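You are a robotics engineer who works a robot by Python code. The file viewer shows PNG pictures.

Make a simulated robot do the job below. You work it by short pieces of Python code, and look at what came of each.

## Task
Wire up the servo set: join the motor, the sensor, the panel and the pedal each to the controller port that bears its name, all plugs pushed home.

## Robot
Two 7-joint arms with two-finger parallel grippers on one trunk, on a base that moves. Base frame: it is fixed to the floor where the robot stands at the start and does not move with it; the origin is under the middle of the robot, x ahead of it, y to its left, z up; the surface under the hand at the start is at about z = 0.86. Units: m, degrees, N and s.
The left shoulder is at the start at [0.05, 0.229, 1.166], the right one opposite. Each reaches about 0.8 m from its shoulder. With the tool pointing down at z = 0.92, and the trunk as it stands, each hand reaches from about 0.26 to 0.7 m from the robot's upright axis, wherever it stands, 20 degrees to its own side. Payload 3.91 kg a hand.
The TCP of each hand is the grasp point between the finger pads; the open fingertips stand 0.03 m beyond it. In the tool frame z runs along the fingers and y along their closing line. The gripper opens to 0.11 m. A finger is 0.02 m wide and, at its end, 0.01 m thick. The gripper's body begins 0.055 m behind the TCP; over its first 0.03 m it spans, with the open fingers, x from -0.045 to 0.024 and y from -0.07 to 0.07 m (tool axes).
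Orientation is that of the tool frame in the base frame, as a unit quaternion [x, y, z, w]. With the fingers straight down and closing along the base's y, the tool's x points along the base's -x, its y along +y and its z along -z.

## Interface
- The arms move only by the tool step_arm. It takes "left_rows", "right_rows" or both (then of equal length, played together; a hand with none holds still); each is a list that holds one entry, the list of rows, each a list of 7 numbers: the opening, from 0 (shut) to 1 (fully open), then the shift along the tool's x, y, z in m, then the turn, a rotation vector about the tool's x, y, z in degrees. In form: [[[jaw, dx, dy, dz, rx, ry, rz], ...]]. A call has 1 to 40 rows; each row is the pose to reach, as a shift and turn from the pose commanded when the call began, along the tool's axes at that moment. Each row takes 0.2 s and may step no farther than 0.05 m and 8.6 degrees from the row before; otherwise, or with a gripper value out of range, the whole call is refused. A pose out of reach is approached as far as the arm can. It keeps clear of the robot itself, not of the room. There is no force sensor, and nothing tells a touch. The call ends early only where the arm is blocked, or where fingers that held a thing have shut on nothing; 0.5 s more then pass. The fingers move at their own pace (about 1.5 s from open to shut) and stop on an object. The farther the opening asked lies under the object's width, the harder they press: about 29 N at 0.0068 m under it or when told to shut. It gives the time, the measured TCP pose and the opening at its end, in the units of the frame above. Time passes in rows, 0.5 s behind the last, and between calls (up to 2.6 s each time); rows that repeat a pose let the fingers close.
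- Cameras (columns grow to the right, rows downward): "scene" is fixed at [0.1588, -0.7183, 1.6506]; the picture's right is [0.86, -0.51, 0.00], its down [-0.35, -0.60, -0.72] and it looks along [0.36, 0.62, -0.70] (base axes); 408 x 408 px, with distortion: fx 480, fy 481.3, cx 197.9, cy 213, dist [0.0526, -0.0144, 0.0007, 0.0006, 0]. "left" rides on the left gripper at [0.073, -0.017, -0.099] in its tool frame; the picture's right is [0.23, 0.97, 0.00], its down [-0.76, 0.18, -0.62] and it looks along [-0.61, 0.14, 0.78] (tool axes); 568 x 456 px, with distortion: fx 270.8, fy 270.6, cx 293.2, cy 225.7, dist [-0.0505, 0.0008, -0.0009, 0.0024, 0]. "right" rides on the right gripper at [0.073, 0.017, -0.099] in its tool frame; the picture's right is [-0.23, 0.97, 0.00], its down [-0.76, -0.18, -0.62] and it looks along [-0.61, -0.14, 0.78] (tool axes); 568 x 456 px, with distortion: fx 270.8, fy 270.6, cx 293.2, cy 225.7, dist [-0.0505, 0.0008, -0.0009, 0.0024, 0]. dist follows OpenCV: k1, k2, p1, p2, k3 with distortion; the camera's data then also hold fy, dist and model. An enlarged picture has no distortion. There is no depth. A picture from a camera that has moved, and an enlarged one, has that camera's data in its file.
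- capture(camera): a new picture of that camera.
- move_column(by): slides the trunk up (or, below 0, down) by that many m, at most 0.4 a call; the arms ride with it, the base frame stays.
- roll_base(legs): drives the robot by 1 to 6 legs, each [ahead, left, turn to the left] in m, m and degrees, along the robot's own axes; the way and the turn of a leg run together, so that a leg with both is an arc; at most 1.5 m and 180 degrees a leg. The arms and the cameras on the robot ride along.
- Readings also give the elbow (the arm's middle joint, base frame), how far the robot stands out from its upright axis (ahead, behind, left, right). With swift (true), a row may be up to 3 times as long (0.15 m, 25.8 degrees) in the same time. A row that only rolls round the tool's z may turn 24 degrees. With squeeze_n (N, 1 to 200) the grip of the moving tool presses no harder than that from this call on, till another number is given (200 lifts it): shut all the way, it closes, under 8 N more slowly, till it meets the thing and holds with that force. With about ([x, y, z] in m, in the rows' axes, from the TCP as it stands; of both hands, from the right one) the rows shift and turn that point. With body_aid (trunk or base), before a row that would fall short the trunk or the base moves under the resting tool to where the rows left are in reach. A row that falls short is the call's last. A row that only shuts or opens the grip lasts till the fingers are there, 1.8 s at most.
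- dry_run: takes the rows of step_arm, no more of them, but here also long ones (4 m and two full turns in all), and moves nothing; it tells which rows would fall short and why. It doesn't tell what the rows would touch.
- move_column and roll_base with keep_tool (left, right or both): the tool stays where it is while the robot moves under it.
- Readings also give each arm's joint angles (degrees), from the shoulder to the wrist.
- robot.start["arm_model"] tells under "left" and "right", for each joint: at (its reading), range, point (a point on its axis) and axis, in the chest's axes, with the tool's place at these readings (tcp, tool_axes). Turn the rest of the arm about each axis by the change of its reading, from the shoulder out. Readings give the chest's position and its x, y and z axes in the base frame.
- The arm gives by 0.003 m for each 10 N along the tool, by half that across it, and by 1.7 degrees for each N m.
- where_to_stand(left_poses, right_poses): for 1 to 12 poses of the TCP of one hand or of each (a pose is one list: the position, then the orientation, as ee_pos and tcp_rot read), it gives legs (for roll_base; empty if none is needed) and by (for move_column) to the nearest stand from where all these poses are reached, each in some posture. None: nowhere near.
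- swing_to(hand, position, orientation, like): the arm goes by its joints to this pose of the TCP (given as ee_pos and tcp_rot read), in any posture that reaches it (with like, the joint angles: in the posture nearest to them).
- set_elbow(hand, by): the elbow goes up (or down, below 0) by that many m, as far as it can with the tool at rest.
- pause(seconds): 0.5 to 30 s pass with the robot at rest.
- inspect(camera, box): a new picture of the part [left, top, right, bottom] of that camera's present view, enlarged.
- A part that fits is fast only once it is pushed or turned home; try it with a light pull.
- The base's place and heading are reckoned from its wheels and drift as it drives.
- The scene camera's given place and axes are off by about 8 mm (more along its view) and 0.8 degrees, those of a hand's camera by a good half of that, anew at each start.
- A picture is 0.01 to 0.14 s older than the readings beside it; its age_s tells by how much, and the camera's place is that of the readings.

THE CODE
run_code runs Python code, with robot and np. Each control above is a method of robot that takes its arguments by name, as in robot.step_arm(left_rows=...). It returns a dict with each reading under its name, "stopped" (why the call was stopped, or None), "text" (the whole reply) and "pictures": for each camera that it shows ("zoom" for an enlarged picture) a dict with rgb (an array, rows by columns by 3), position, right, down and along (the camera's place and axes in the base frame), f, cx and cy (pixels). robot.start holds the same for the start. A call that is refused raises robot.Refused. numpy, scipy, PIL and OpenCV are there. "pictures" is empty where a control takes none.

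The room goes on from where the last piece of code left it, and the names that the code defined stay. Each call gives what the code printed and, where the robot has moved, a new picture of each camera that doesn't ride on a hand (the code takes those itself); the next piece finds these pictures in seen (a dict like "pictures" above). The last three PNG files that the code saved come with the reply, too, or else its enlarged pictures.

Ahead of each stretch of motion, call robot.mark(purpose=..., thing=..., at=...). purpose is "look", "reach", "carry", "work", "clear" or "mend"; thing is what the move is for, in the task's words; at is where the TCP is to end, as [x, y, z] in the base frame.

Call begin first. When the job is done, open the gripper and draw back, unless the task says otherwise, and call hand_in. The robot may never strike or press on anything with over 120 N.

Request:
begin()

```text
The code runs in /workdir/runs/start0.
time: 0.0
left_ee_pos: [0.4489, 0.042, 1.268]
left_tcp_rot: [-0.001, 1.0, 0.0, 0.001]
left_grip_width: 0.1098
left_joint angles: [120.1, 12.1, -79.6, 67.9, -66.8, 115.2, -116.1]
left_elbow: [0.3137, 0.2764, 1.3253]
right_ee_pos: [0.3166, -0.2704, 1.1708]
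right_tcp_rot: [0.0, 1.0, 0.0, 0.0]
right_grip_width: 0.1098
right_joint angles: [-5.3, 128.7, 30.2, 121.8, -46.0, 86.4, -137.2]
right_elbow: [0.086, -0.4622, 1.3656]
trunk travel left (down, up): [-0.386, 0.117]
robot x, y, heading: [0.0015, -0.0021, -0.3]
stands out: [0.494, 0.295, 0.342, 0.539]
chest position: [-0.0007, -0.0004, 1.1667]
chest axes: [[1.0, 0.0, 0.0], [0.0, 1.0, 0.0], [0.0, 0.0, 1.0]]
at 0 s; pictures: scene
```

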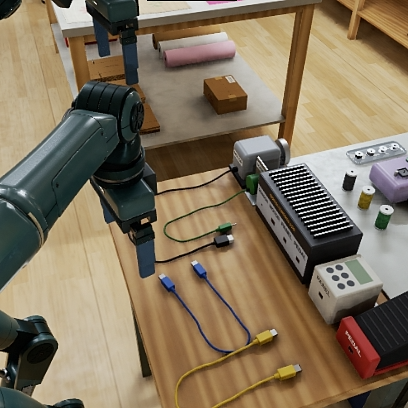

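```python
from PIL import Image
import json
print(robot.start.keys())
print(robot.start.get('text'))
print(robot.start['arm_model'])
def save(p,name,s=1):
    im=Image.fromarray(p['rgb'])
    if s!=1: im=im.resize((int(im.width*s),int(im.height*s)),Image.LANCZOS)
    im.save(name)
L=robot.capture(camera='left'); R=robot.capture(camera='right'); S=robot.capture(camera='scene')
print(L['pictures'].keys(), {k:v for k,v in L['pictures']['left'].items() if k!='rgb'})
save(L['pictures']['left'],'l.png',2);save(R['pictures']['right'],'r.png',2);save(S['pictures']['scene'],'s.png',2.5)
```

```text
dict_keys(['stopped', 'text', 'time', 'left_ee_pos', 'left_tcp_rot', 'left_grip_width', 'left_joint angles', 'left_elbow', 'right_ee_pos', 'right_tcp_rot', 'right_grip_width', 'right_joint angles', 'right_elbow', 'trunk travel left (down, up)', 'robot x, y, heading', 'stands out', 'chest position', 'chest axes', 'pictures', 'arm_model'])
time: 0.0
left_ee_pos: [0.4489, 0.042, 1.268]
left_tcp_rot: [-0.001, 1.0, 0.0, 0.001]
left_grip_width: 0.1098
left_joint angles: [120.1, 12.1, -79.6, 67.9, -66.8, 115.2, -116.1]
left_elbow: [0.3137, 0.2764, 1.3253]
right_ee_pos: [0.3166, -0.2704, 1.1708]
right_tcp_rot: [0.0, 1.0, 0.0, 0.0]
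right_grip_width: 0.1098
right_joint angles: [-5.3, 128.7, 30.2, 121.8, -46.0, 86.4, -137.2]
right_elbow: [0.086, -0.4622, 1.3656]
trunk travel left (down, up): [-0.386, 0.117]
robot x, y, heading: [0.0015, -0.0021, -0.3]
stands out: [0.494, 0.295, 0.342, 0.539]
chest position: [-0.0007, -0.0004, 1.1667]
chest axes: [[1.0, 0.0, 0.0], [0.0, 1.0, 0.0], [0.0, 0.0, 1.0]]
{'left': {'at': [120.11, 12.08, -79.55, 67.86, -66.81, 115.16, -116.13], 'range': [[-66.0, 170.0], [-23.0, 147.0], [-147.0, 147.0], [2.0, 144.0], [-164.0, 164.0], [-115.0, 115.0], [-172.0, 172.0]], 'point': [[0.05, 0.1646, 0.0], [0.05, 0.229, 0.0], [0.1287, 0.2485, 0.0456], [0.314, 0.2747, 0.1573], [0.3673, 0.2079, 0.2053], [0.4489, 0.0423, 0.2921], [0.4489, 0.0422, 0.2371]], 'axis': [[0.0, -1.0, 0.0], [-0.5016, 0.0, 0.8651], [-0.8459, -0.2094, -0.4905], [0.5262, -0.1773, -0.8317], [-0.3996, 0.8118, -0.4259], [0.8972, 0.4416, 0.0], [-0.0003, 0.0007, 1.0]], 'slides': [False, False, False, False, False, False, False], 'tcp': [0.4489, 0.0421, 0.1021], 'tool_axes': [[-1.0, -0.0014, -0.0003], [-0.0014, 1.0, -0.0007], [0.0003, -0.0007, -1.0]]}, 'right': {'at': [-5.27, 128.67, 30.2, 121.77, -45.97, 86.38, -137.23], 'range': [[-66.0, 170.0], [-23.0, 147.0], [-147.0, 147.0], [2.0, 144.0], [-164.0, 164.0], [-115.0, 115.0], [-172.0, 172.0]], 'point': [[0.05, -0.1646, 0.0], [0.05, -0.229, 0.0], [0.0553, -0.3016, 0.0579], [0.0857, -0.4648, 0.1991], [0.1664, -0.4096, 0.207], [0.3158, -0.2712, 0.1942], [0.3158, -0.2712, 0.1392]], 'axis': [[0.0, -1.0, 0.0], [-0.9958, 0.0, 0.0919], [0.0574, -0.7808, 0.6221], [-0.4389, 0.54, 0.7182], [0.7321, 0.6783, -0.0625], [-0.6796, 0.7336, 0.0008], [-0.0001, 0.001, -1.0]], 'slides': [False, False, False, False, False, False, False], 'tcp': [0.3158, -0.271, 0.0042], 'tool_axes': [[-1.0, -0.0007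, 0.0001], [-0.0007, 1.0, 0.001], [-0.0001, 0.001, -1.0]]}}
dict_keys(['left']) {'position': array([0.3753, 0.0243, 1.3658]), 'right': array([-2.276e-01,  9.737e-01,  5.000e-04]), 'down': array([0.7614, 0.1777, 0.6234]), 'along': array([ 0.607 ,  0.1422, -0.782 ]), 'f': 270.8, 'cx': 293.2, 'cy': 225.7, 'fy': 270.6, 'dist': array([-0.0505,  0.0008, -0.0009,  0.0024,  0.    ]), 'model': 'radial', 'age_s': 0.035}
at 0 s; pictures: l.png, r.png, s.png
```

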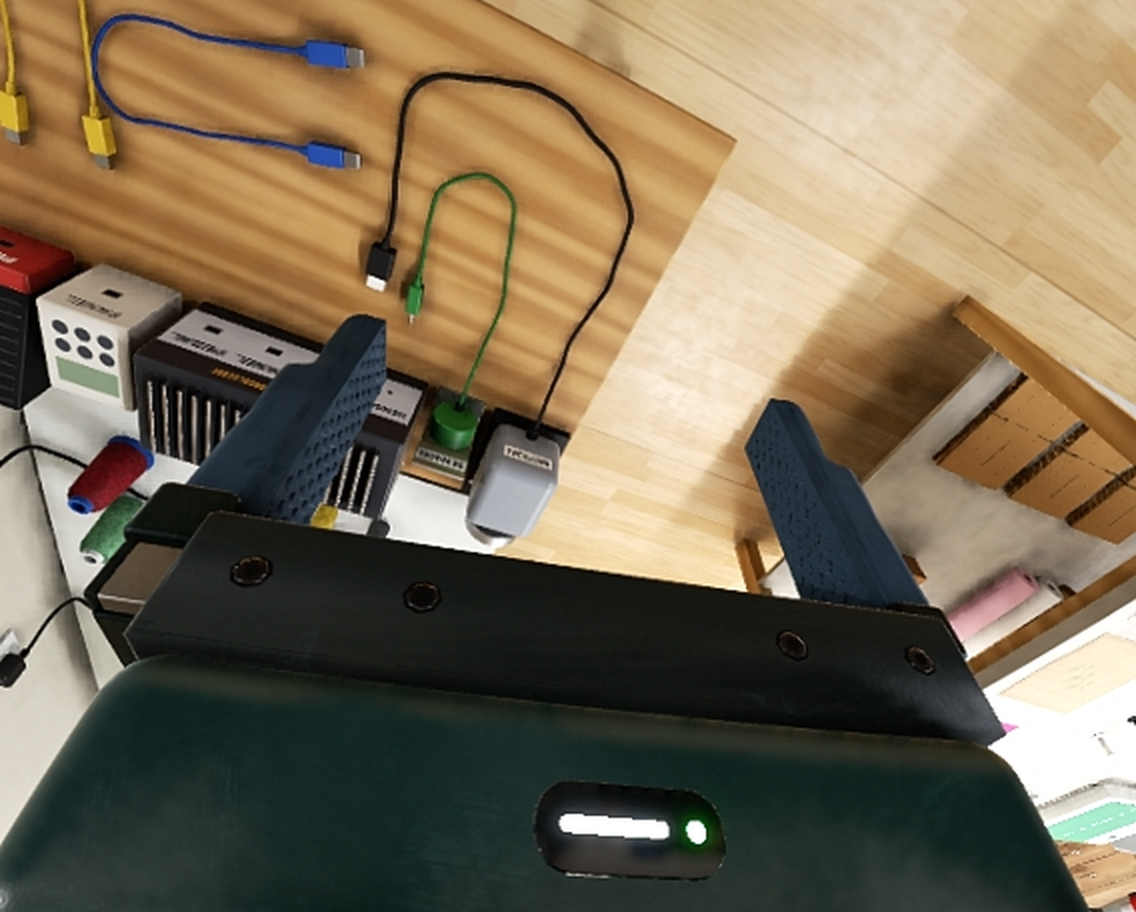

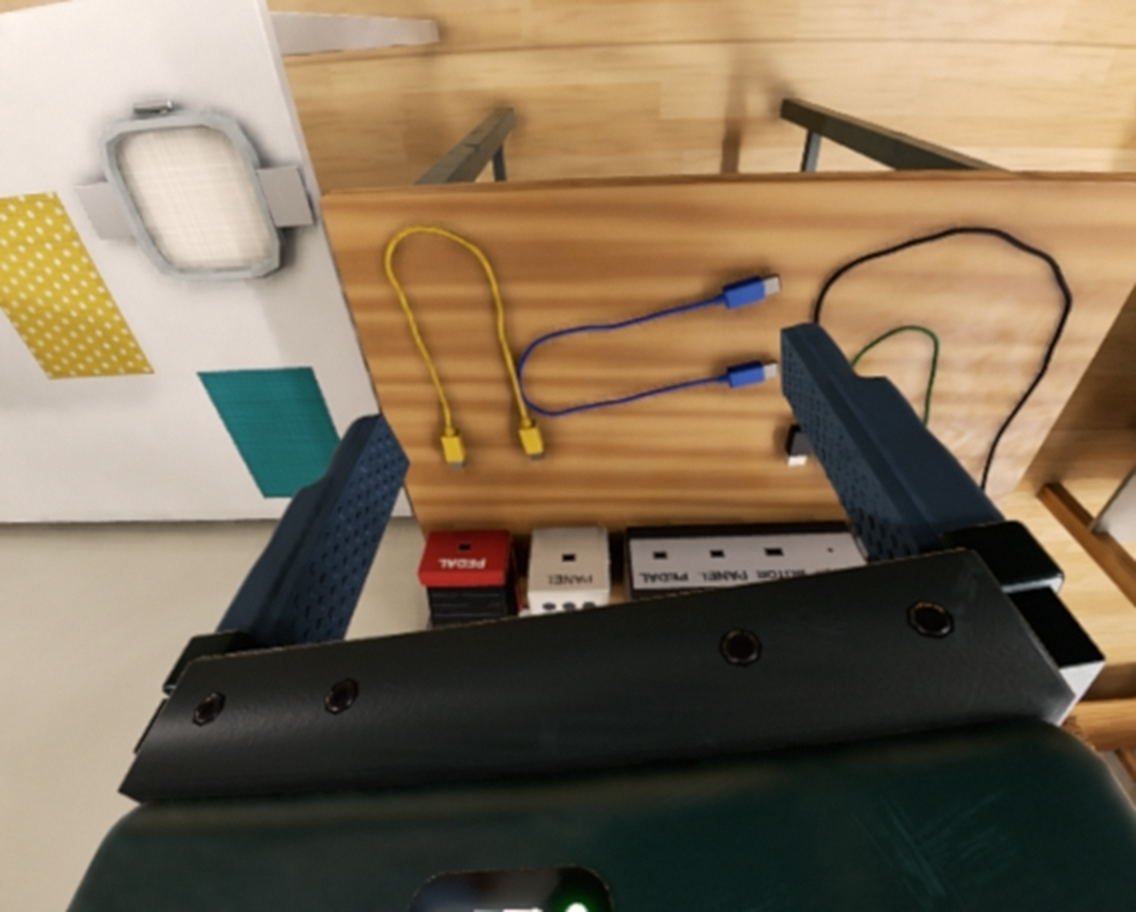

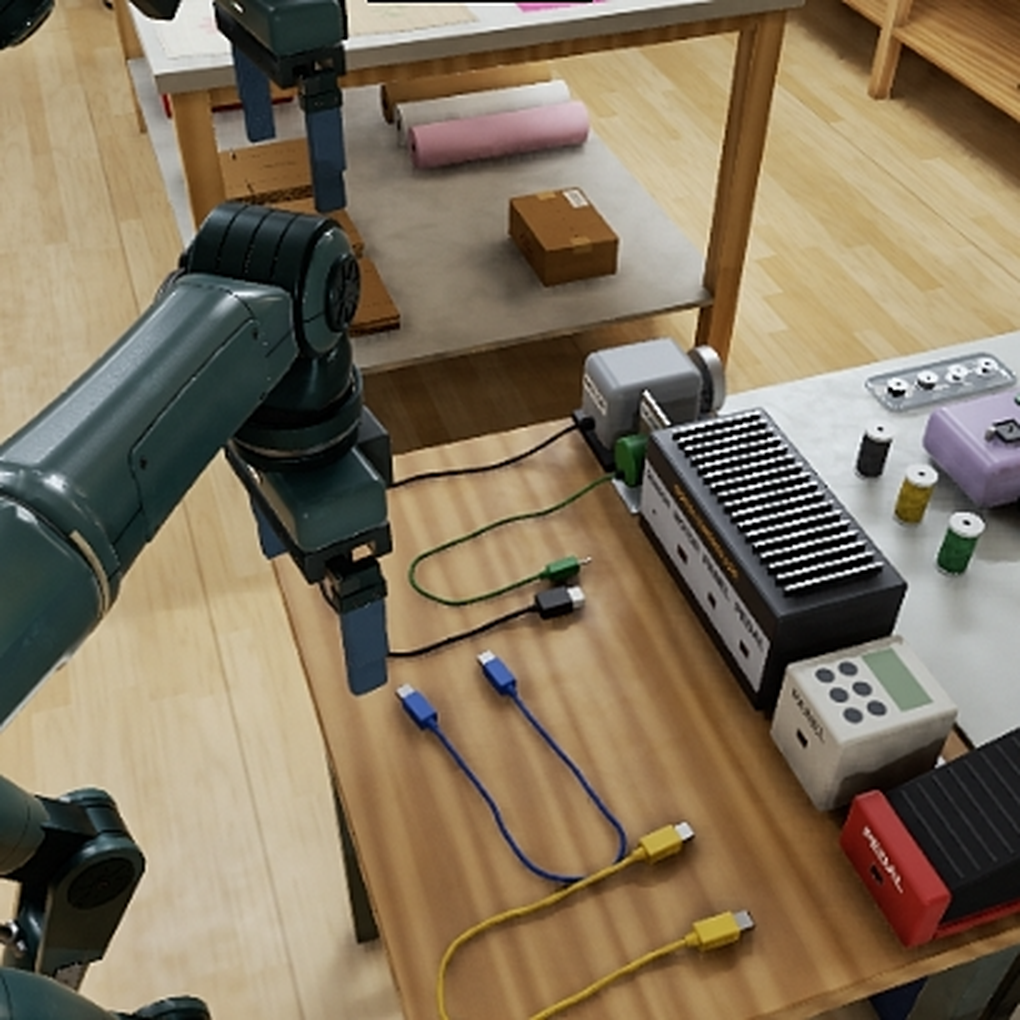

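```python
def zoom(cam,box,name=None):
    r=robot.inspect(camera=cam,box=box)
    p=r['pictures']['zoom']
    if name: save(p,name)
    return p
z1=zoom('scene',[245,170,325,290],'z1.png'); print(z1['rgb'].shape,{k:v for k,v in z1.items() if k!='rgb'})
z2=zoom('scene',[290,260,390,380],'z2.png')
z3=zoom('scene',[150,210,250,310],'z3.png')
```

```text
(408, 408, 3) {'position': array([ 0.1588, -0.7183,  1.6506]), 'right': array([ 0.8614, -0.5079,  0.    ]), 'down': array([-0.3548, -0.6018, -0.7155]), 'along': array([ 0.3634,  0.6164, -0.6986]), 'f': 1638.9, 'cx': -92.4, 'cy': 146.2, 'age_s': 0.052}
at 0 s; pictures: z1.png, z2.png, z3.png
```

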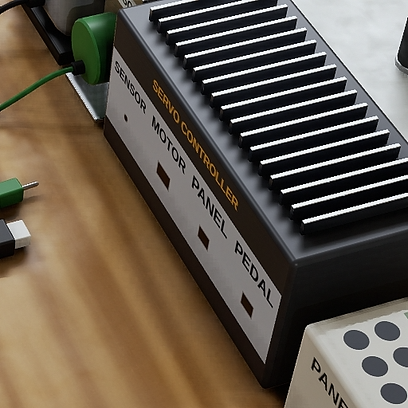

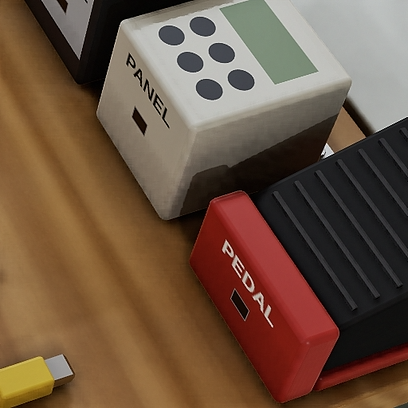

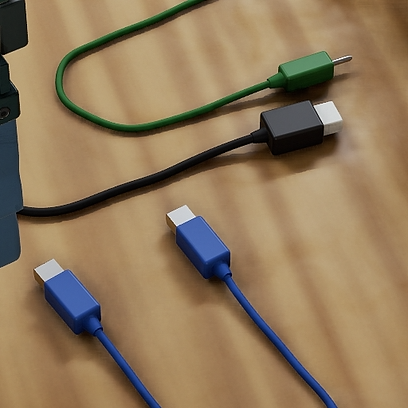

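```python
r1=zoom('right',[205,250,315,320],'z1.png'); print(r1['rgb'].shape,{k:v for k,v in r1.items() if k!='rgb'})
r2=zoom('right',[310,245,440,315],'z2.png')
r3=zoom('right',[205,190,295,250],'z3.png')
```

```text
(453, 568, 3) {'position': array([ 0.2408, -0.2531,  1.2696]), 'right': array([0.2263, 0.974 , 0.0012]), 'down': array([ 0.7623, -0.1779,  0.6222]), 'along': array([ 0.6063, -0.1399, -0.7828]), 'f': 1379.5, 'cx': 456.5, 'cy': -79.5, 'age_s': 0.046}
at 0 s; pictures: z1.png, z2.png, z3.png
```

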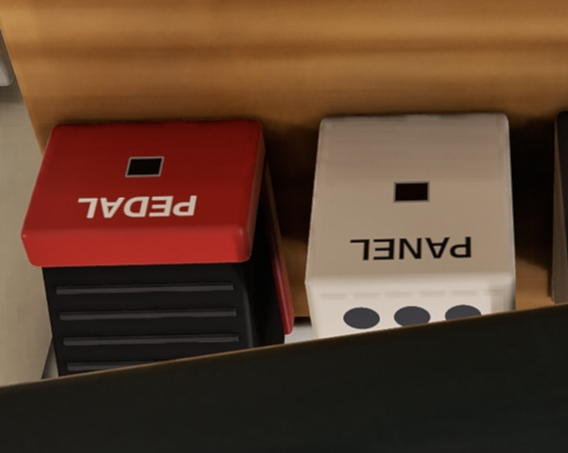

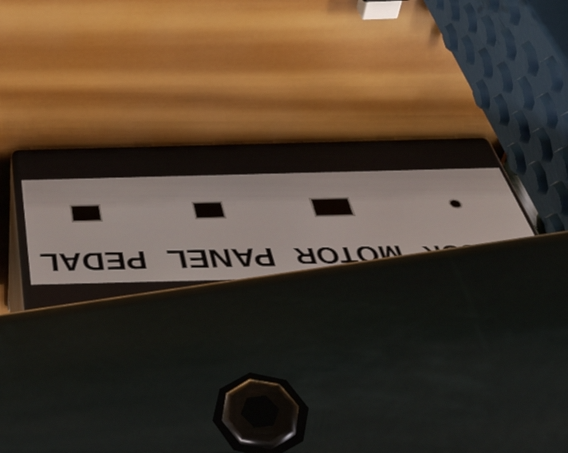

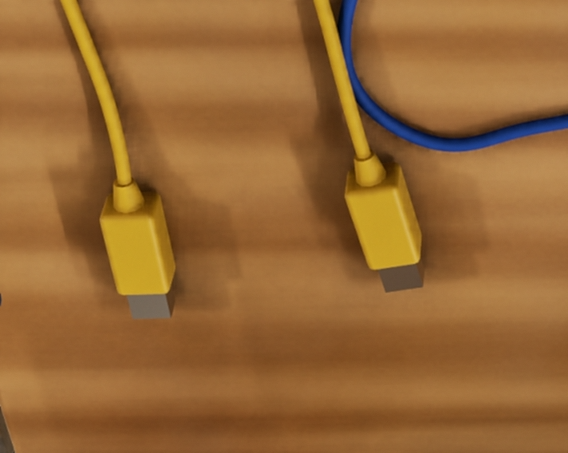

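```python
l1=zoom('left',[165,105,235,175],'z1.png'); print(l1['rgb'].shape,{k:v for k,v in l1.items() if k!='rgb'})
l2=zoom('left',[60,140,220,230],'z2.png')
l3=zoom('left',[125,5,215,95],'z3.png')
```

```text
(453, 568, 3) {'position': array([0.3753, 0.0243, 1.3658]), 'right': array([-2.276e-01,  9.737e-01,  5.000e-04]), 'down': array([0.7614, 0.1777, 0.6234]), 'along': array([ 0.607 ,  0.1422, -0.782 ]), 'f': 1687.6, 'cx': 876.4, 'cy': 770.4, 'age_s': 0.035}
at 0 s; pictures: z1.png, z2.png, z3.png
```

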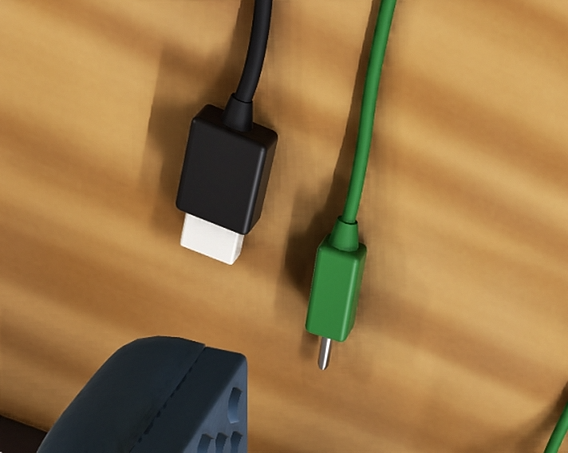

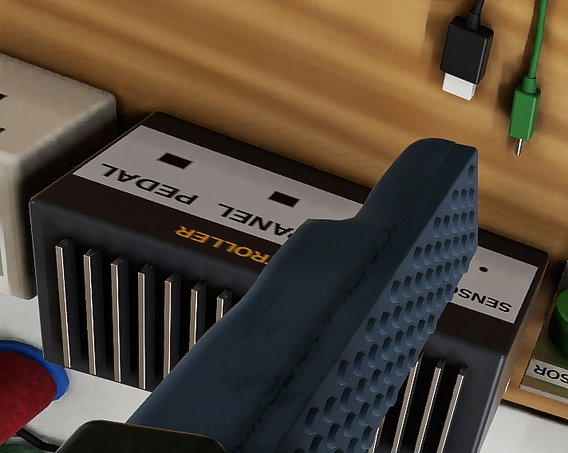

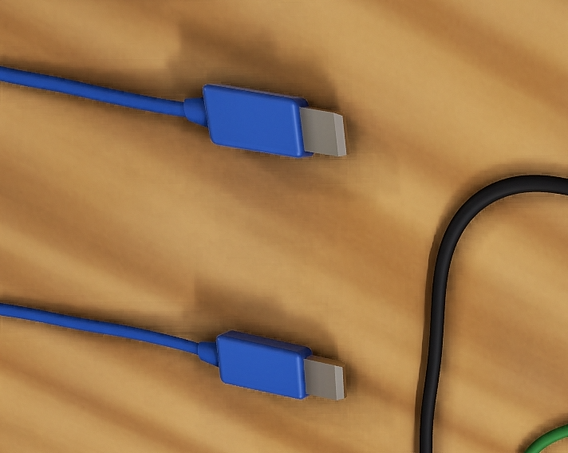

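```python
import cv2
from scipy.spatial.transform import Rotation as Rot, Slerp
from scipy.optimize import least_squares
np.set_printoptions(precision=4,suppress=True,linewidth=150)
def camR(p):
    M=np.stack([p['right'],p['down'],p['along']],1)
    u,s,vt=np.linalg.svd(M); return u@vt
def Kmat(p): return np.array([[p['f'],0,p['cx']],[0,p.get('fy',p['f']),p['cy']],[0,0,1.]])
def nrm(p,uv):
    d=np.array(p.get('dist',np.zeros(5)),float)
    q=cv2.undistortPoints(np.array([[uv]],float),Kmat(p),d)[0,0]
    return np.array([q[0],q[1],1.])
def ray(p,uv):
    d=camR(p)@nrm(p,uv); return np.array(p['position'],float),d/np.linalg.norm(d)
def proj(p,X):
    X=np.atleast_2d(np.array(X,float))
    Xc=(X-p['position'])@camR(p)
    d=np.array(p.get('dist',np.zeros(5)),float)
    q,_=cv2.projectPoints(Xc,np.zeros(3),np.zeros(3),Kmat(p),d)
    return q[:,0]
def tri(obs):
    A=np.zeros((3,3));b=np.zeros(3)
    rs=[ray(p,uv) for p,uv in obs]
    for o,d in rs:
        M=np.eye(3)-np.outer(d,d);A+=M;b+=M@o
    X=np.linalg.solve(A,b)
    return X,np.array([np.linalg.norm(np.cross(X-o,d)) for o,d in rs])
def onz(p,uv,z):
    o,d=ray(p,uv); return o+d*(z-o[2])/d[2]
print('cPEDAL',tri([(z1,(247,304)),(r2,(86.5,213)),(l2,(175,160.5))]))
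print('cPANEL',tri([(z1,(204,238)),(r2,(209,210)),(l2,(284,199))]))
print('cMOTOR',tri([(z1,(163,176)),(r2,(333,207))]))
print('cSENSOR',tri([(z1,(125.5,118)),(r2,(456,203.5)),(l2,(484,269))]))
print('PANEL',tri([(z2,(139.5,121)),(r1,(411.5,192))]))
print('PEDAL',tri([(z2,(239.5,304)),(r1,(144.5,167))]))
print('green tip',tri([(z3,(352,58)),(l1,(323,369))]))
print('black tip',tri([(z3,(332,101)),(l1,(233,262))]),tri([(z3,(342,120)),(l1,(181,244))]))
print('blue1 tip',tri([(z3,(44,264)),(l3,(336,134))]))
print('blue2 tip',tri([(z3,(177,209)),(l3,(335,382))]))
print('yellow1 tip',tri([(z2,(68,363)),(r3,(405,290))]))
print('ctrl top near corner',tri([(z1,(295,262)),(l2,(31,201))]))
print('ctrl bottom near corner',tri([(z1,(265,390)),(l2,(157,111)),(r2,(13,152))]))
```

```text
cPEDAL (array([ 0.6653, -0.2732,  0.9033]), array([0.0102, 0.006 , 0.0057]))
cPANEL (array([ 0.6767, -0.2171,  0.903 ]), array([0.0104, 0.0059, 0.0058]))
cMOTOR (array([ 0.6713, -0.1691,  0.9167]), array([0.0061, 0.0061]))
cSENSOR (array([ 0.698 , -0.1044,  0.904 ]), array([0.0103, 0.0054, 0.006 ]))
PANEL (array([ 0.6366, -0.3667,  0.9119]), array([0.0072, 0.0072]))
PEDAL (array([ 0.6172, -0.4726,  0.8939]), array([0.0077, 0.0077]))
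green tip (array([ 0.638 , -0.0937,  0.8595]), array([0.0086, 0.0086]))
black tip (array([ 0.6064, -0.1202,  0.8645]), array([0.0081, 0.0081])) (array([ 0.6034, -0.1351,  0.8651]), array([0.0085, 0.0085]))
blue1 tip (array([ 0.419 , -0.1412,  0.8615]), array([0.009, 0.009]))
blue2 tip (array([ 0.4951, -0.144 ,  0.8629]), array([0.0086, 0.0086]))
yellow1 tip (array([ 0.5917, -0.4047,  0.7792]), array([0.0249, 0.0249]))
ctrl top near corner (array([ 0.6616, -0.3018,  0.9671]), array([0.0068, 0.0068]))
ctrl bottom near corner (array([ 0.6621, -0.3055,  0.859 ]), array([0.0112, 0.0058, 0.0067]))
at 0 s; pictures: none, as the robot has not moved
```

```python
import time
print(R['text']); print(L['text'])
t=time.time(); r=robot.inspect(camera='right',box=[370,145,450,225]); print(time.time()-t); print(r['text'])
fR=r['pictures']['zoom']; save(fR,'z1.png',2)
fL=zoom('right',[145,190,225,270]); save(fL,'z2.png',2)
print({k:v for k,v in fR.items() if k!='rgb'})
print({k:v for k,v in fL.items() if k!='rgb'})
import os; print(os.cpu_count(), cv2.__version__)
```

```text
taken
taken
0.9455926418304443
5.56 times; it has an f, cx and cy of its own
{'position': array([ 0.2408, -0.2531,  1.2696]), 'right': array([0.2263, 0.974 , 0.0012]), 'down': array([ 0.7623, -0.1779,  0.6222]), 'along': array([ 0.6063, -0.1399, -0.7828]), 'f': 1505.6, 'cx': -373.2, 'cy': 456.8, 'age_s': 0.046}
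{'position': array([ 0.2408, -0.2531,  1.2696]), 'right': array([0.2263, 0.974 , 0.0012]), 'down': array([ 0.7623, -0.1779,  0.6222]), 'along': array([ 0.6063, -0.1399, -0.7828]), 'f': 1503.8, 'cx': 894.6, 'cy': 201.5, 'age_s': 0.046}
2 4.12.0
at 0 s; pictures: z1.png, z2.png
```

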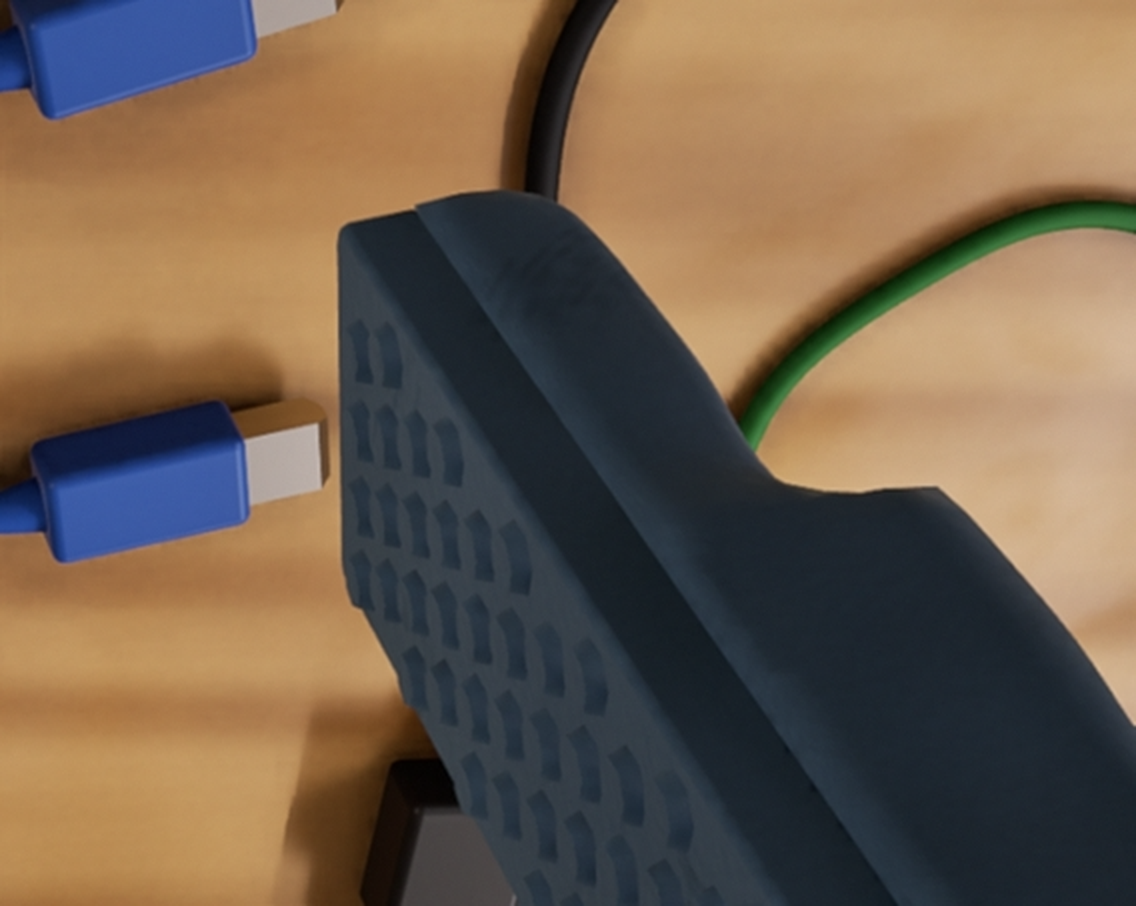

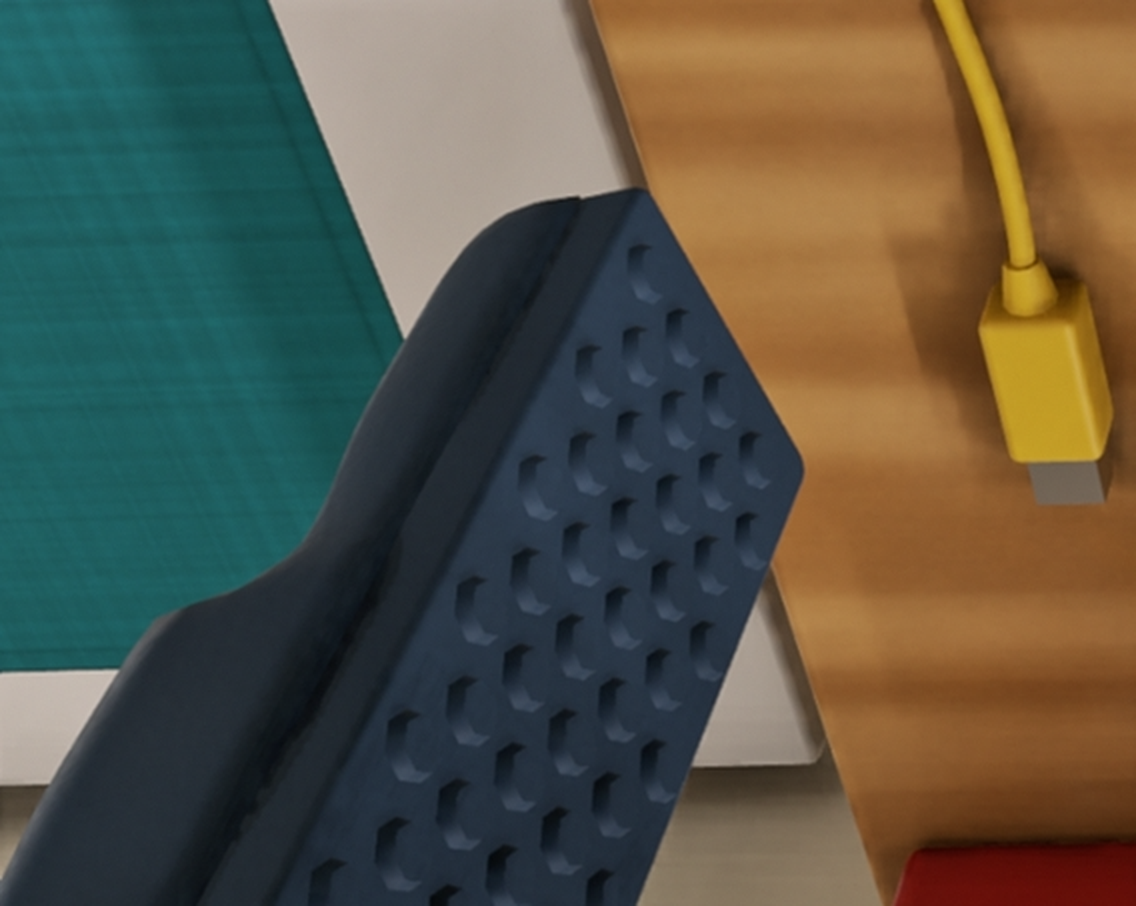

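```python
from PIL import ImageDraw
V={}
def newview(name,cam,state):
    c=robot.capture(camera=cam)['pictures'][cam]
    if cam=='scene': F,CX,CY,W,H=2800.,1200.,1300.,2500,2500
    else: F,CX,CY,W,H=1600.,1900.,1450.,3800,2300
    v=dict(name=name,cam=cam,raw=c,position=c['position'],right=c['right'],down=c['down'],along=c['along'],f=F,cx=CX,cy=CY,W=W,H=H,tiles=[],state=state)
    V[name]=v; return v
def addtiles(v,box):
    tw,th=(66,66) if v['cam']=='scene' else (96,76)
    l,t,r,b=box
    nx=max(1,int(np.ceil((r-l-tw)/(tw-5)))+1); ny=max(1,int(np.ceil((b-t-th)/(th-5)))+1)
    xs=np.linspace(l,r-tw,nx) if nx>1 else [(l+r-tw)/2]
    ys=np.linspace(t,b-th,ny) if ny>1 else [(t+b-th)/2]
    hh,ww=v['raw']['rgb'].shape[:2]
    for y in ys:
        for x in xs:
            x0=int(np.clip(round(x),0,ww-tw)); y0=int(np.clip(round(y),0,hh-th))
            v['tiles'].append(zoom(v['cam'],[x0,y0,x0+tw,y0+th]))
    _cache.pop(v['name'],None)
_cache={}
def img(v):
    if v['name'] in _cache: return _cache[v['name']]
    c=v['raw']
    m1,m2=cv2.initUndistortRectifyMap(Kmat(c),np.array(c['dist'],float),None,Kmat(v),(v['W'],v['H']),cv2.CV_32FC1)
    out=cv2.remap(c['rgb'],m1,m2,cv2.INTER_CUBIC)
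    for p in v['tiles']:
        s=v['f']/p['f']
        A=np.array([[s,0,v['cx']-s*p['cx']],[0,s,v['cy']-s*p['cy']]])
        h,w=p['rgb'].shape[:2]
        x0=int(np.ceil(A[0,2]+2*s));y0=int(np.ceil(A[1,2]+2*s));x1=int(A[0,2]+s*(w-3));y1=int(A[1,2]+s*(h-3))
        x0=max(x0,0);y0=max(y0,0);x1=min(x1,v['W']);y1=min(y1,v['H'])
        if x1<=x0 or y1<=y0: continue
        A[0,2]-=x0;A[1,2]-=y0
        out[y0:y1,x0:x1]=cv2.warpAffine(p['rgb'],A,(x1-x0,y1-y0),flags=cv2.INTER_CUBIC)
    if len(_cache)>10: _cache.pop(next(iter(_cache)))
    _cache[v['name']]=out
    return out
def crop(v,c,w,h=None,s=2,pts=None,segs=None,gamma=1.0,tick=None):
    h=h or w
    x0=int(round(c[0]-w/2));y0=int(round(c[1]-h/2))
    A=np.array([[s,0,-s*x0],[0,s,-s*y0]],float)
    a=cv2.warpAffine(img(v),A,(int(w*s),int(h*s)),flags=cv2.INTER_CUBIC if s>=1 else cv2.INTER_AREA)
    if gamma!=1: a=(255*(a/255.)**gamma).astype(np.uint8)
    a=np.ascontiguousarray(a)
    if segs is not None:
        for p,q in segs:
            cv2.line(a,tuple(int(round(16*t)) for t in (np.array(p)-[x0,y0])*s),tuple(int(round(16*t)) for t in (np.array(q)-[x0,y0])*s),(255,0,255),1,cv2.LINE_AA,4)
    im=Image.fromarray(a);d=ImageDraw.Draw(im)
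    tick=tick or (20 if s>=3 else 50 if s>=1.2 else 100 if s>=.6 else 200)
    for x in range(-(-x0//tick)*tick,x0+int(w),tick):
        d.line([((x-x0)*s,0),((x-x0)*s,8)],fill=(0,255,255));d.text(((x-x0)*s+2,8),str(x),fill=(0,255,255))
    for y in range(-(-y0//tick)*tick,y0+int(h),tick):
        d.line([(0,(y-y0)*s),(8,(y-y0)*s)],fill=(0,255,255));d.text((10,(y-y0)*s-5),str(y),fill=(0,255,255))
    if pts is not None:
        for p in pts:
            x,y=(np.array(p)-[x0,y0])*s
            d.line([(x-5,y),(x+5,y)],fill=(255,0,0));d.line([(x,y-5),(x,y+5)],fill=(255,0,0))
    im.info['o']=(x0,y0,s)
    return im
def sheet(ims,name,cols=None):
    cols=cols or len(ims); w=max(i.width for i in ims);h=max(i.height for i in ims)
    rows=-(-len(ims)//cols); S=Image.new('RGB',(w*cols,h*rows))
    for k,i in enumerate(ims): S.paste(i,((k%cols)*w,(k//cols)*h))
    S.save(name)
    SH[name]=[( (k%cols)*w,(k//cols)*h,w,h)+i.info['o'] for k,i in enumerate(ims)]
SH={}
def px(name,x,y):
    for X,Y,w,h,x0,y0,s in SH[name]:
        if X<=x<X+w and Y<=y<Y+h: return np.array([x0+(x-X)/s,y0+(y-Y)/s])
st0={k:v for k,v in robot.start.items() if k not in('pictures','arm_model')}
S0=newview('S0','scene',st0); addtiles(S0,[130,130,408,408])
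R0=newview('R0','right',st0); addtiles(R0,[150,110,470,325])
L0=newview('L0','left',st0); addtiles(L0,[0,0,290,260]); addtiles(L0,[350,180,446,256])
sheet([crop(S0,(1620,1630),1620,1620,0.7)],'a.png')
sheet([crop(R0,(2000,1400),1900,1300,0.7)],'b.png')
sheet([crop(L0,(950,850),1900,1700,0.7)],'c.png')
```

```text
at 0 s; pictures: a.png, b.png, c.png
```

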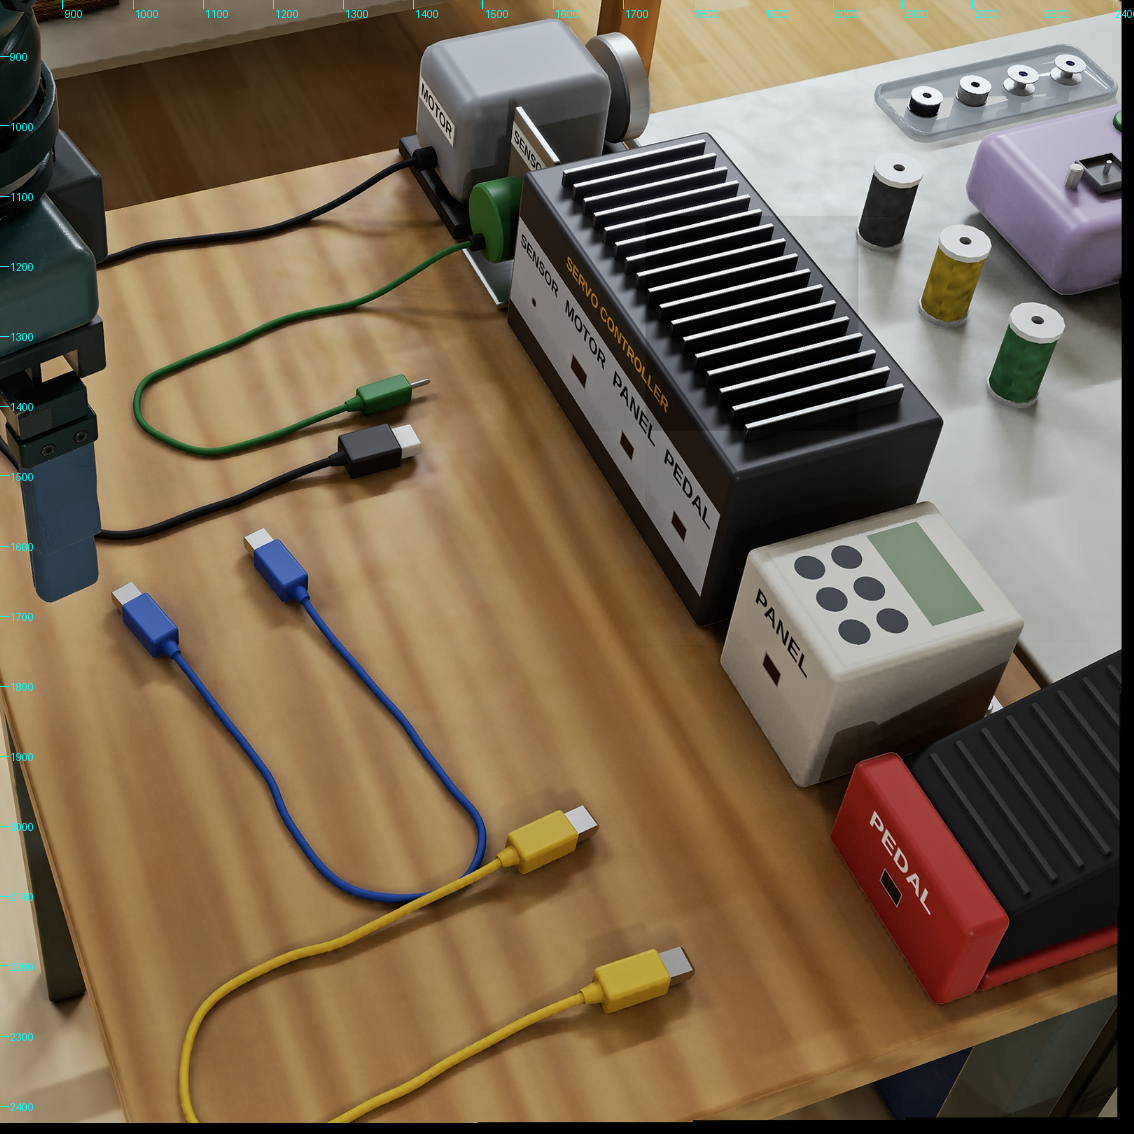

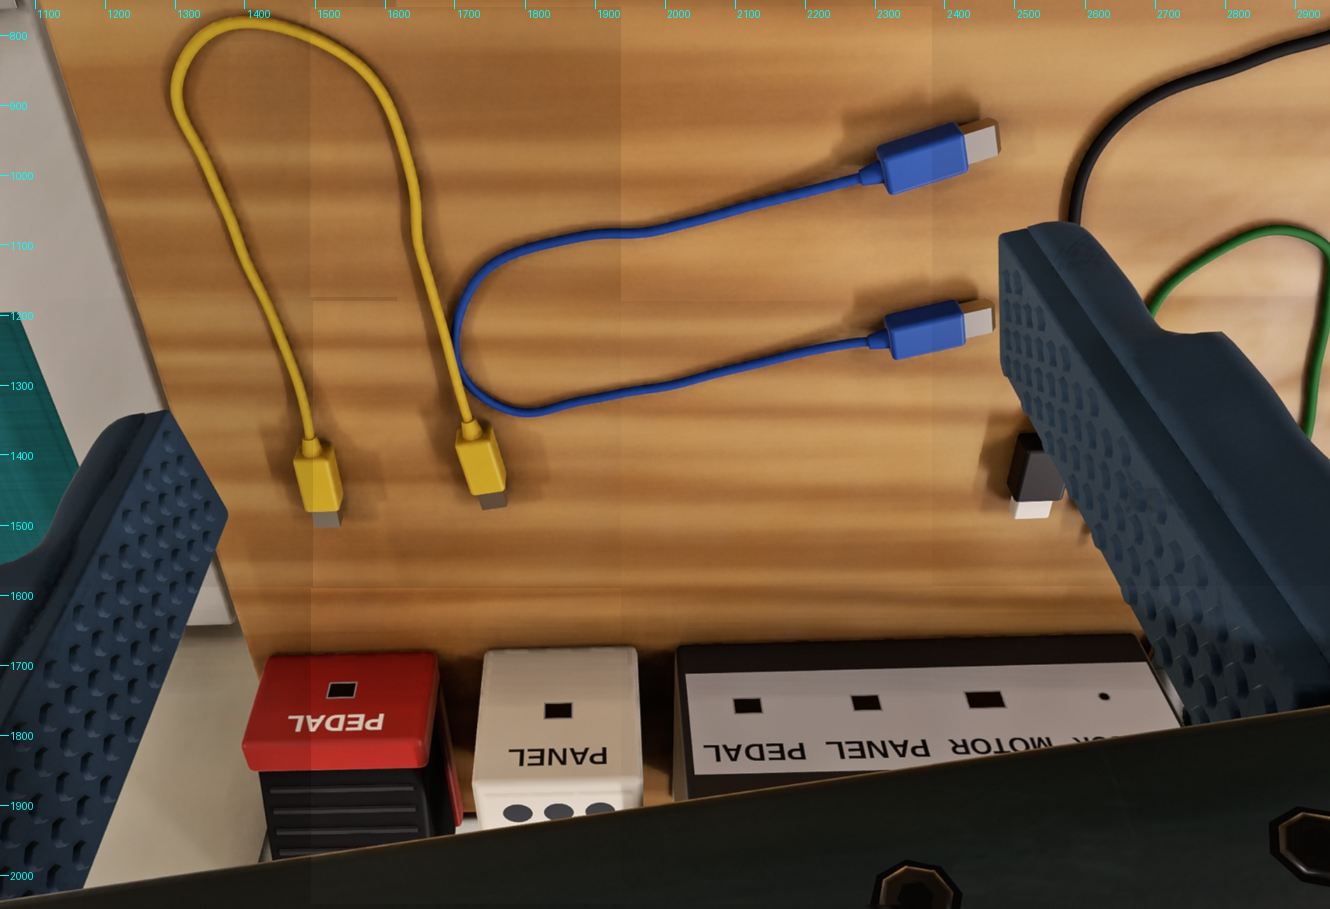

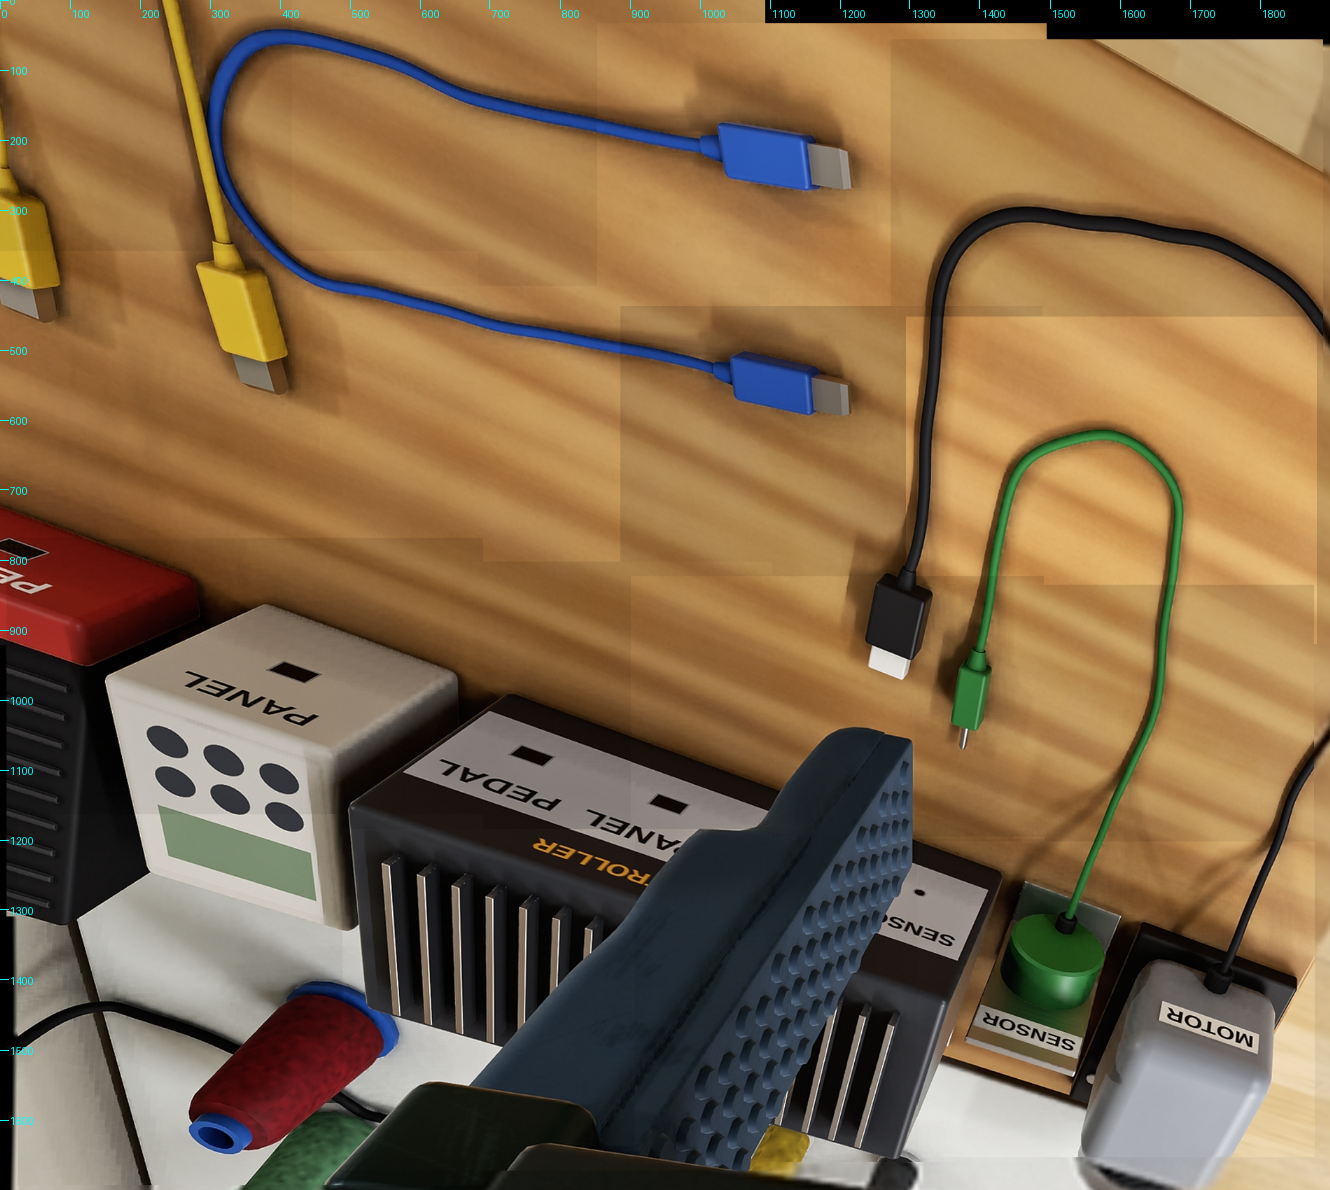

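```python
OB=[]  # (view, point, uv, sigma)
def addobs(view,sheetname,d,sig=1.5):
    for k,(x,y) in d.items(): OB.append((view,k,px(sheetname,x,y),sig))
addobs('S0','a.png',dict(cS=(534,302),cM=(579,371),cPa=(627,445),cPe=(679,525),dPa=(772,669),dPe=(891,888),b0=(810,567),b3=(847,557),b1=(832,599),b4=(869,588),b2=(854,632),b5=(892,621),s0=(867,536),s1=(917,522),s2=(983,611),s3=(932,626),pbr=(700,595),ptr=(720,487),ptl=(521,202),pbl=(512,300),gt=(429,381),B1a=(112,592),B1b=(131,582),B2a=(244,537),B2b=(263,528),Y1a=(581,806),Y1b=(597,823),Y2a=(679,947),Y2b=(694,966),Ka=(409,425),Kb=(420,443)))
addobs('R0','b.png',dict(cS=(1104,696),cM=(985,700),cPa=(866,703),cPe=(747.5,706),dPa=(558,710.5),dPe=(342,690),b0=(600,811),b1=(559,812),b2=(517.5,813.5),pbr=(686,674),ptr=(695,774),pbl=(1144,662),B1a=(995,125),B1b=(999,153),B2a=(991,307),B2b=(993,331),Y1a=(507,506),Y1b=(481,509),Y2a=(340,526),Y2b=(314,527),Ka=(1049,517),Kb=(1015,518)))
addobs('L0','c.png',dict(cS=(919.5,892.5),cPa=(669,804),cPe=(531,756),dPa=(294.5,672),dPe=(22,549),b0=(279,778),b1=(223,760),b2=(167,741),b3=(284,817),b4=(230,799),b5=(175,781),s0=(310,852),s3=(158,805),s2=(169,855),s1=(316,901),pbr=(489,712),ptr=(403,772),pbl=(989,887),ptl=(956,960),gt=(963,749),Ka=(903,679),Kb=(869,668),B1a=(838,150),B1b=(842,187),B2a=(840,385),B2b=(842,414),Y1a=(279,393),Y1b=(246,386)))
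def T(R,p):
    M=np.eye(4);M[:3,:3]=R;M[:3,3]=p;return M
def T6(x): return T(Rot.from_rotvec(x[3:6]).as_matrix(),x[:3])
def v6(M): return np.r_[M[:3,3],Rot.from_matrix(M[:3,:3]).as_rotvec()]
inv=np.linalg.inv
def Ttool(st,h='right'): return T(Rot.from_quat(st[h+'_tcp_rot']).as_matrix(),st[h+'_ee_pos'])
def Tcam(v): return T(camR(v),v['position'])
M0={'right':Tcam(dict(right=[-0.2272,0.9738,0],down=[-0.762,-0.1778,-0.6227],along=[-0.6064,-0.1415,0.7824],position=[0.073,0.017,-0.099])),
    'left':Tcam(dict(right=[0.2272,0.9738,0],down=[-0.762,0.1778,-0.6227],along=[-0.6064,0.1415,0.7824],position=[0.073,-0.017,-0.099]))}
print(inv(Ttool(st0))@Tcam(R0)); print(inv(Ttool(st0,'left'))@Tcam(L0))
def pj(v,Tc,X):
    Xc=(np.atleast_2d(X)-Tc[:3,3])@Tc[:3,:3]
    return np.c_[v['cx']+v['f']*Xc[:,0]/Xc[:,2],v['cy']+v['f']*Xc[:,1]/Xc[:,2]]
fp=np.array([[.01,.055,.03],[-.01,.055,.03],[.01,-.055,.03],[-.01,-.055,.03]])
fo=np.array([px('b.png',*q) for q in [(999,234),(1002,372),(167,409),(228,516)]])
print(pj(R0,M0['right'],fp),fo)
for q,X in zip(fo,fp):
    d=M0['right'][:3,:3]@nrm(R0,q);o=M0['right'][:3,3]; print(o+d*(X[1]-o[1])/d[1])
names=sorted({o[1] for o in OB})
X0={n:tri([(V[o[0]],o[2]) for o in OB if o[1]==n])[0] for n in names}
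vs=['S0','R0','L0']
def f(x):
    r=[]
    Tc={v:Tcam(V[v])@T6(x[6*i:6*i+6]) for i,v in enumerate(vs)}
    for i,v in enumerate(vs):
        k=1 if v=='S0' else .55
        r+=list(x[6*i:6*i+3]/(.006*k))+list(x[6*i+3:6*i+6]/(np.radians(.6)*k))
    P=x[18:].reshape(-1,3)
    for v,n,uv,s in OB: r+=list((pj(V[v],Tc[v],P[names.index(n)])[0]-uv)/s)
    return np.array(r)
sol=least_squares(f,np.r_[np.zeros(18),np.concatenate([X0[n] for n in names])])
print(sol.cost,sol.x[:18].reshape(3,6)); print(np.abs(sol.fun[18:]).max(), sol.fun[18:].std())
P0={n:sol.x[18:].reshape(-1,3)[i] for i,n in enumerate(names)}
for n in names: print(n,P0[n])
TC0={v:Tcam(V[v])@T6(sol.x[6*i:6*i+6]) for i,v in enumerate(vs)}
```

```text
[[-0.2263 -0.7623 -0.6063  0.0758]
 [ 0.9741 -0.1779 -0.1399  0.0173]
 [-0.0012 -0.6222  0.7828 -0.0988]
 [ 0.      0.      0.      1.    ]]
[[ 0.2257 -0.763  -0.6057  0.0734]
 [ 0.9742  0.1762  0.141  -0.0176]
 [-0.0009 -0.6219  0.7831 -0.0979]
 [ 0.      0.      0.      1.    ]]
[[2513.8729  982.5453]
 [2512.6788 1188.5398]
 [1302.1092 1240.8117]
 [1392.0563 1407.5477]] [[2477.1429 1084.2857]
 [2481.4286 1281.4286]
 [1288.5714 1334.2857]
 [1375.7143 1487.1429]]
[-0.005   0.055   0.0413]
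[-0.0271  0.055   0.0404]
[ 0.0062 -0.055   0.02  ]
[-0.0122 -0.055   0.02  ]
213.85336820095043 [[ 0.0051  0.0049  0.0071  0.0084  0.008  -0.0124]
 [-0.0006 -0.0041  0.0022 -0.0041 -0.0027 -0.0031]
 [ 0.0004  0.0046 -0.0051  0.0105 -0.0044  0.0015]]
12.97994276331959 1.5927405678366255
B1a [ 0.4179 -0.1475  0.8658]
B1b [ 0.4287 -0.1464  0.8662]
B2a [ 0.4941 -0.1495  0.8659]
B2b [ 0.505  -0.1491  0.8665]
Ka [ 0.6117 -0.1251  0.8674]
Kb [ 0.6092 -0.1402  0.8676]
Y1a [ 0.547  -0.367   0.8691]
Y1b [ 0.5469 -0.3786  0.8696]
Y2a [ 0.5402 -0.4455  0.8713]
Y2b [ 0.5382 -0.4567  0.8729]
b0 [ 0.6754 -0.3532  0.948 ]
b1 [ 0.6714 -0.3723  0.9484]
b2 [ 0.6673 -0.3914  0.9486]
b3 [ 0.6945 -0.3572  0.9478]
b4 [ 0.6902 -0.3762  0.9482]
b5 [ 0.6862 -0.3954  0.9482]
cM [ 0.6921 -0.1641  0.9025]
cPa [ 0.6807 -0.2208  0.9032]
cPe [ 0.6687 -0.2776  0.9044]
cS [ 0.704  -0.1074  0.9017]
dPa [ 0.6501 -0.3684  0.9051]
dPe [ 0.6282 -0.4755  0.8888]
gt [ 0.6434 -0.0984  0.8619]
pbl [ 0.7108 -0.0797  0.8779]
pbr [ 0.6633 -0.3058  0.883 ]
ptl [ 0.7077 -0.0781  0.9489]
ptr [ 0.6614 -0.3017  0.9503]
s0 [ 0.7112 -0.3523  0.9476]
s1 [ 0.7377 -0.3575  0.9478]
s2 [ 0.7257 -0.4117  0.9483]
s3 [ 0.6998 -0.4065  0.9484]
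at 0 s; pictures: none, as the robot has not moved
```

```python
rr=sol.fun[18:].reshape(-1,2)
for o,r in zip(OB,rr):
    if np.abs(r).max()>2: print(o[:2],r)
addtiles(S0,[85,20,150,90]); addtiles(S0,[85,170,150,290])
fpts=lambda Tt:(Tt@np.c_[np.r_[fp,fp+[[0,.01,0],[0,.01,0],[0,-.01,0],[0,-.01,0]]],np.ones(8)].T).T[:,:3]
pr=pj(S0,TC0['S0'],fpts(Ttool(st0))); pl=pj(S0,TC0['S0'],fpts(Ttool(st0,'left')))
sheet([crop(S0,pr.mean(0)-[0,50],500,600,1.3,pts=pr,gamma=.7),crop(S0,pl.mean(0)-[0,50],500,600,1.3,pts=pl,gamma=.7)],'a.png')
sheet([crop(R0,(1900,1500),2200,1300,.6,pts=pj(R0,M0['right'],fp),gamma=.7)],'b.png')
sheet([crop(L0,(1900,1500),2200,1300,.6,pts=pj(L0,M0['left'],fp),gamma=.7)],'c.png')
```

```text
('S0', 'ptr') [-4.9094 12.9799]
('S0', 'ptl') [-2.7321  2.8309]
('R0', 'dPe') [-1.0611 -2.1308]
('R0', 'ptr') [7.1977 7.1596]
('L0', 'dPe') [-0.5856  2.0053]
('L0', 'ptr') [-1.4349  3.315 ]
('L0', 'ptl') [-0.5946  3.2903]
at 0 s; pictures: a.png, b.png, c.png
```

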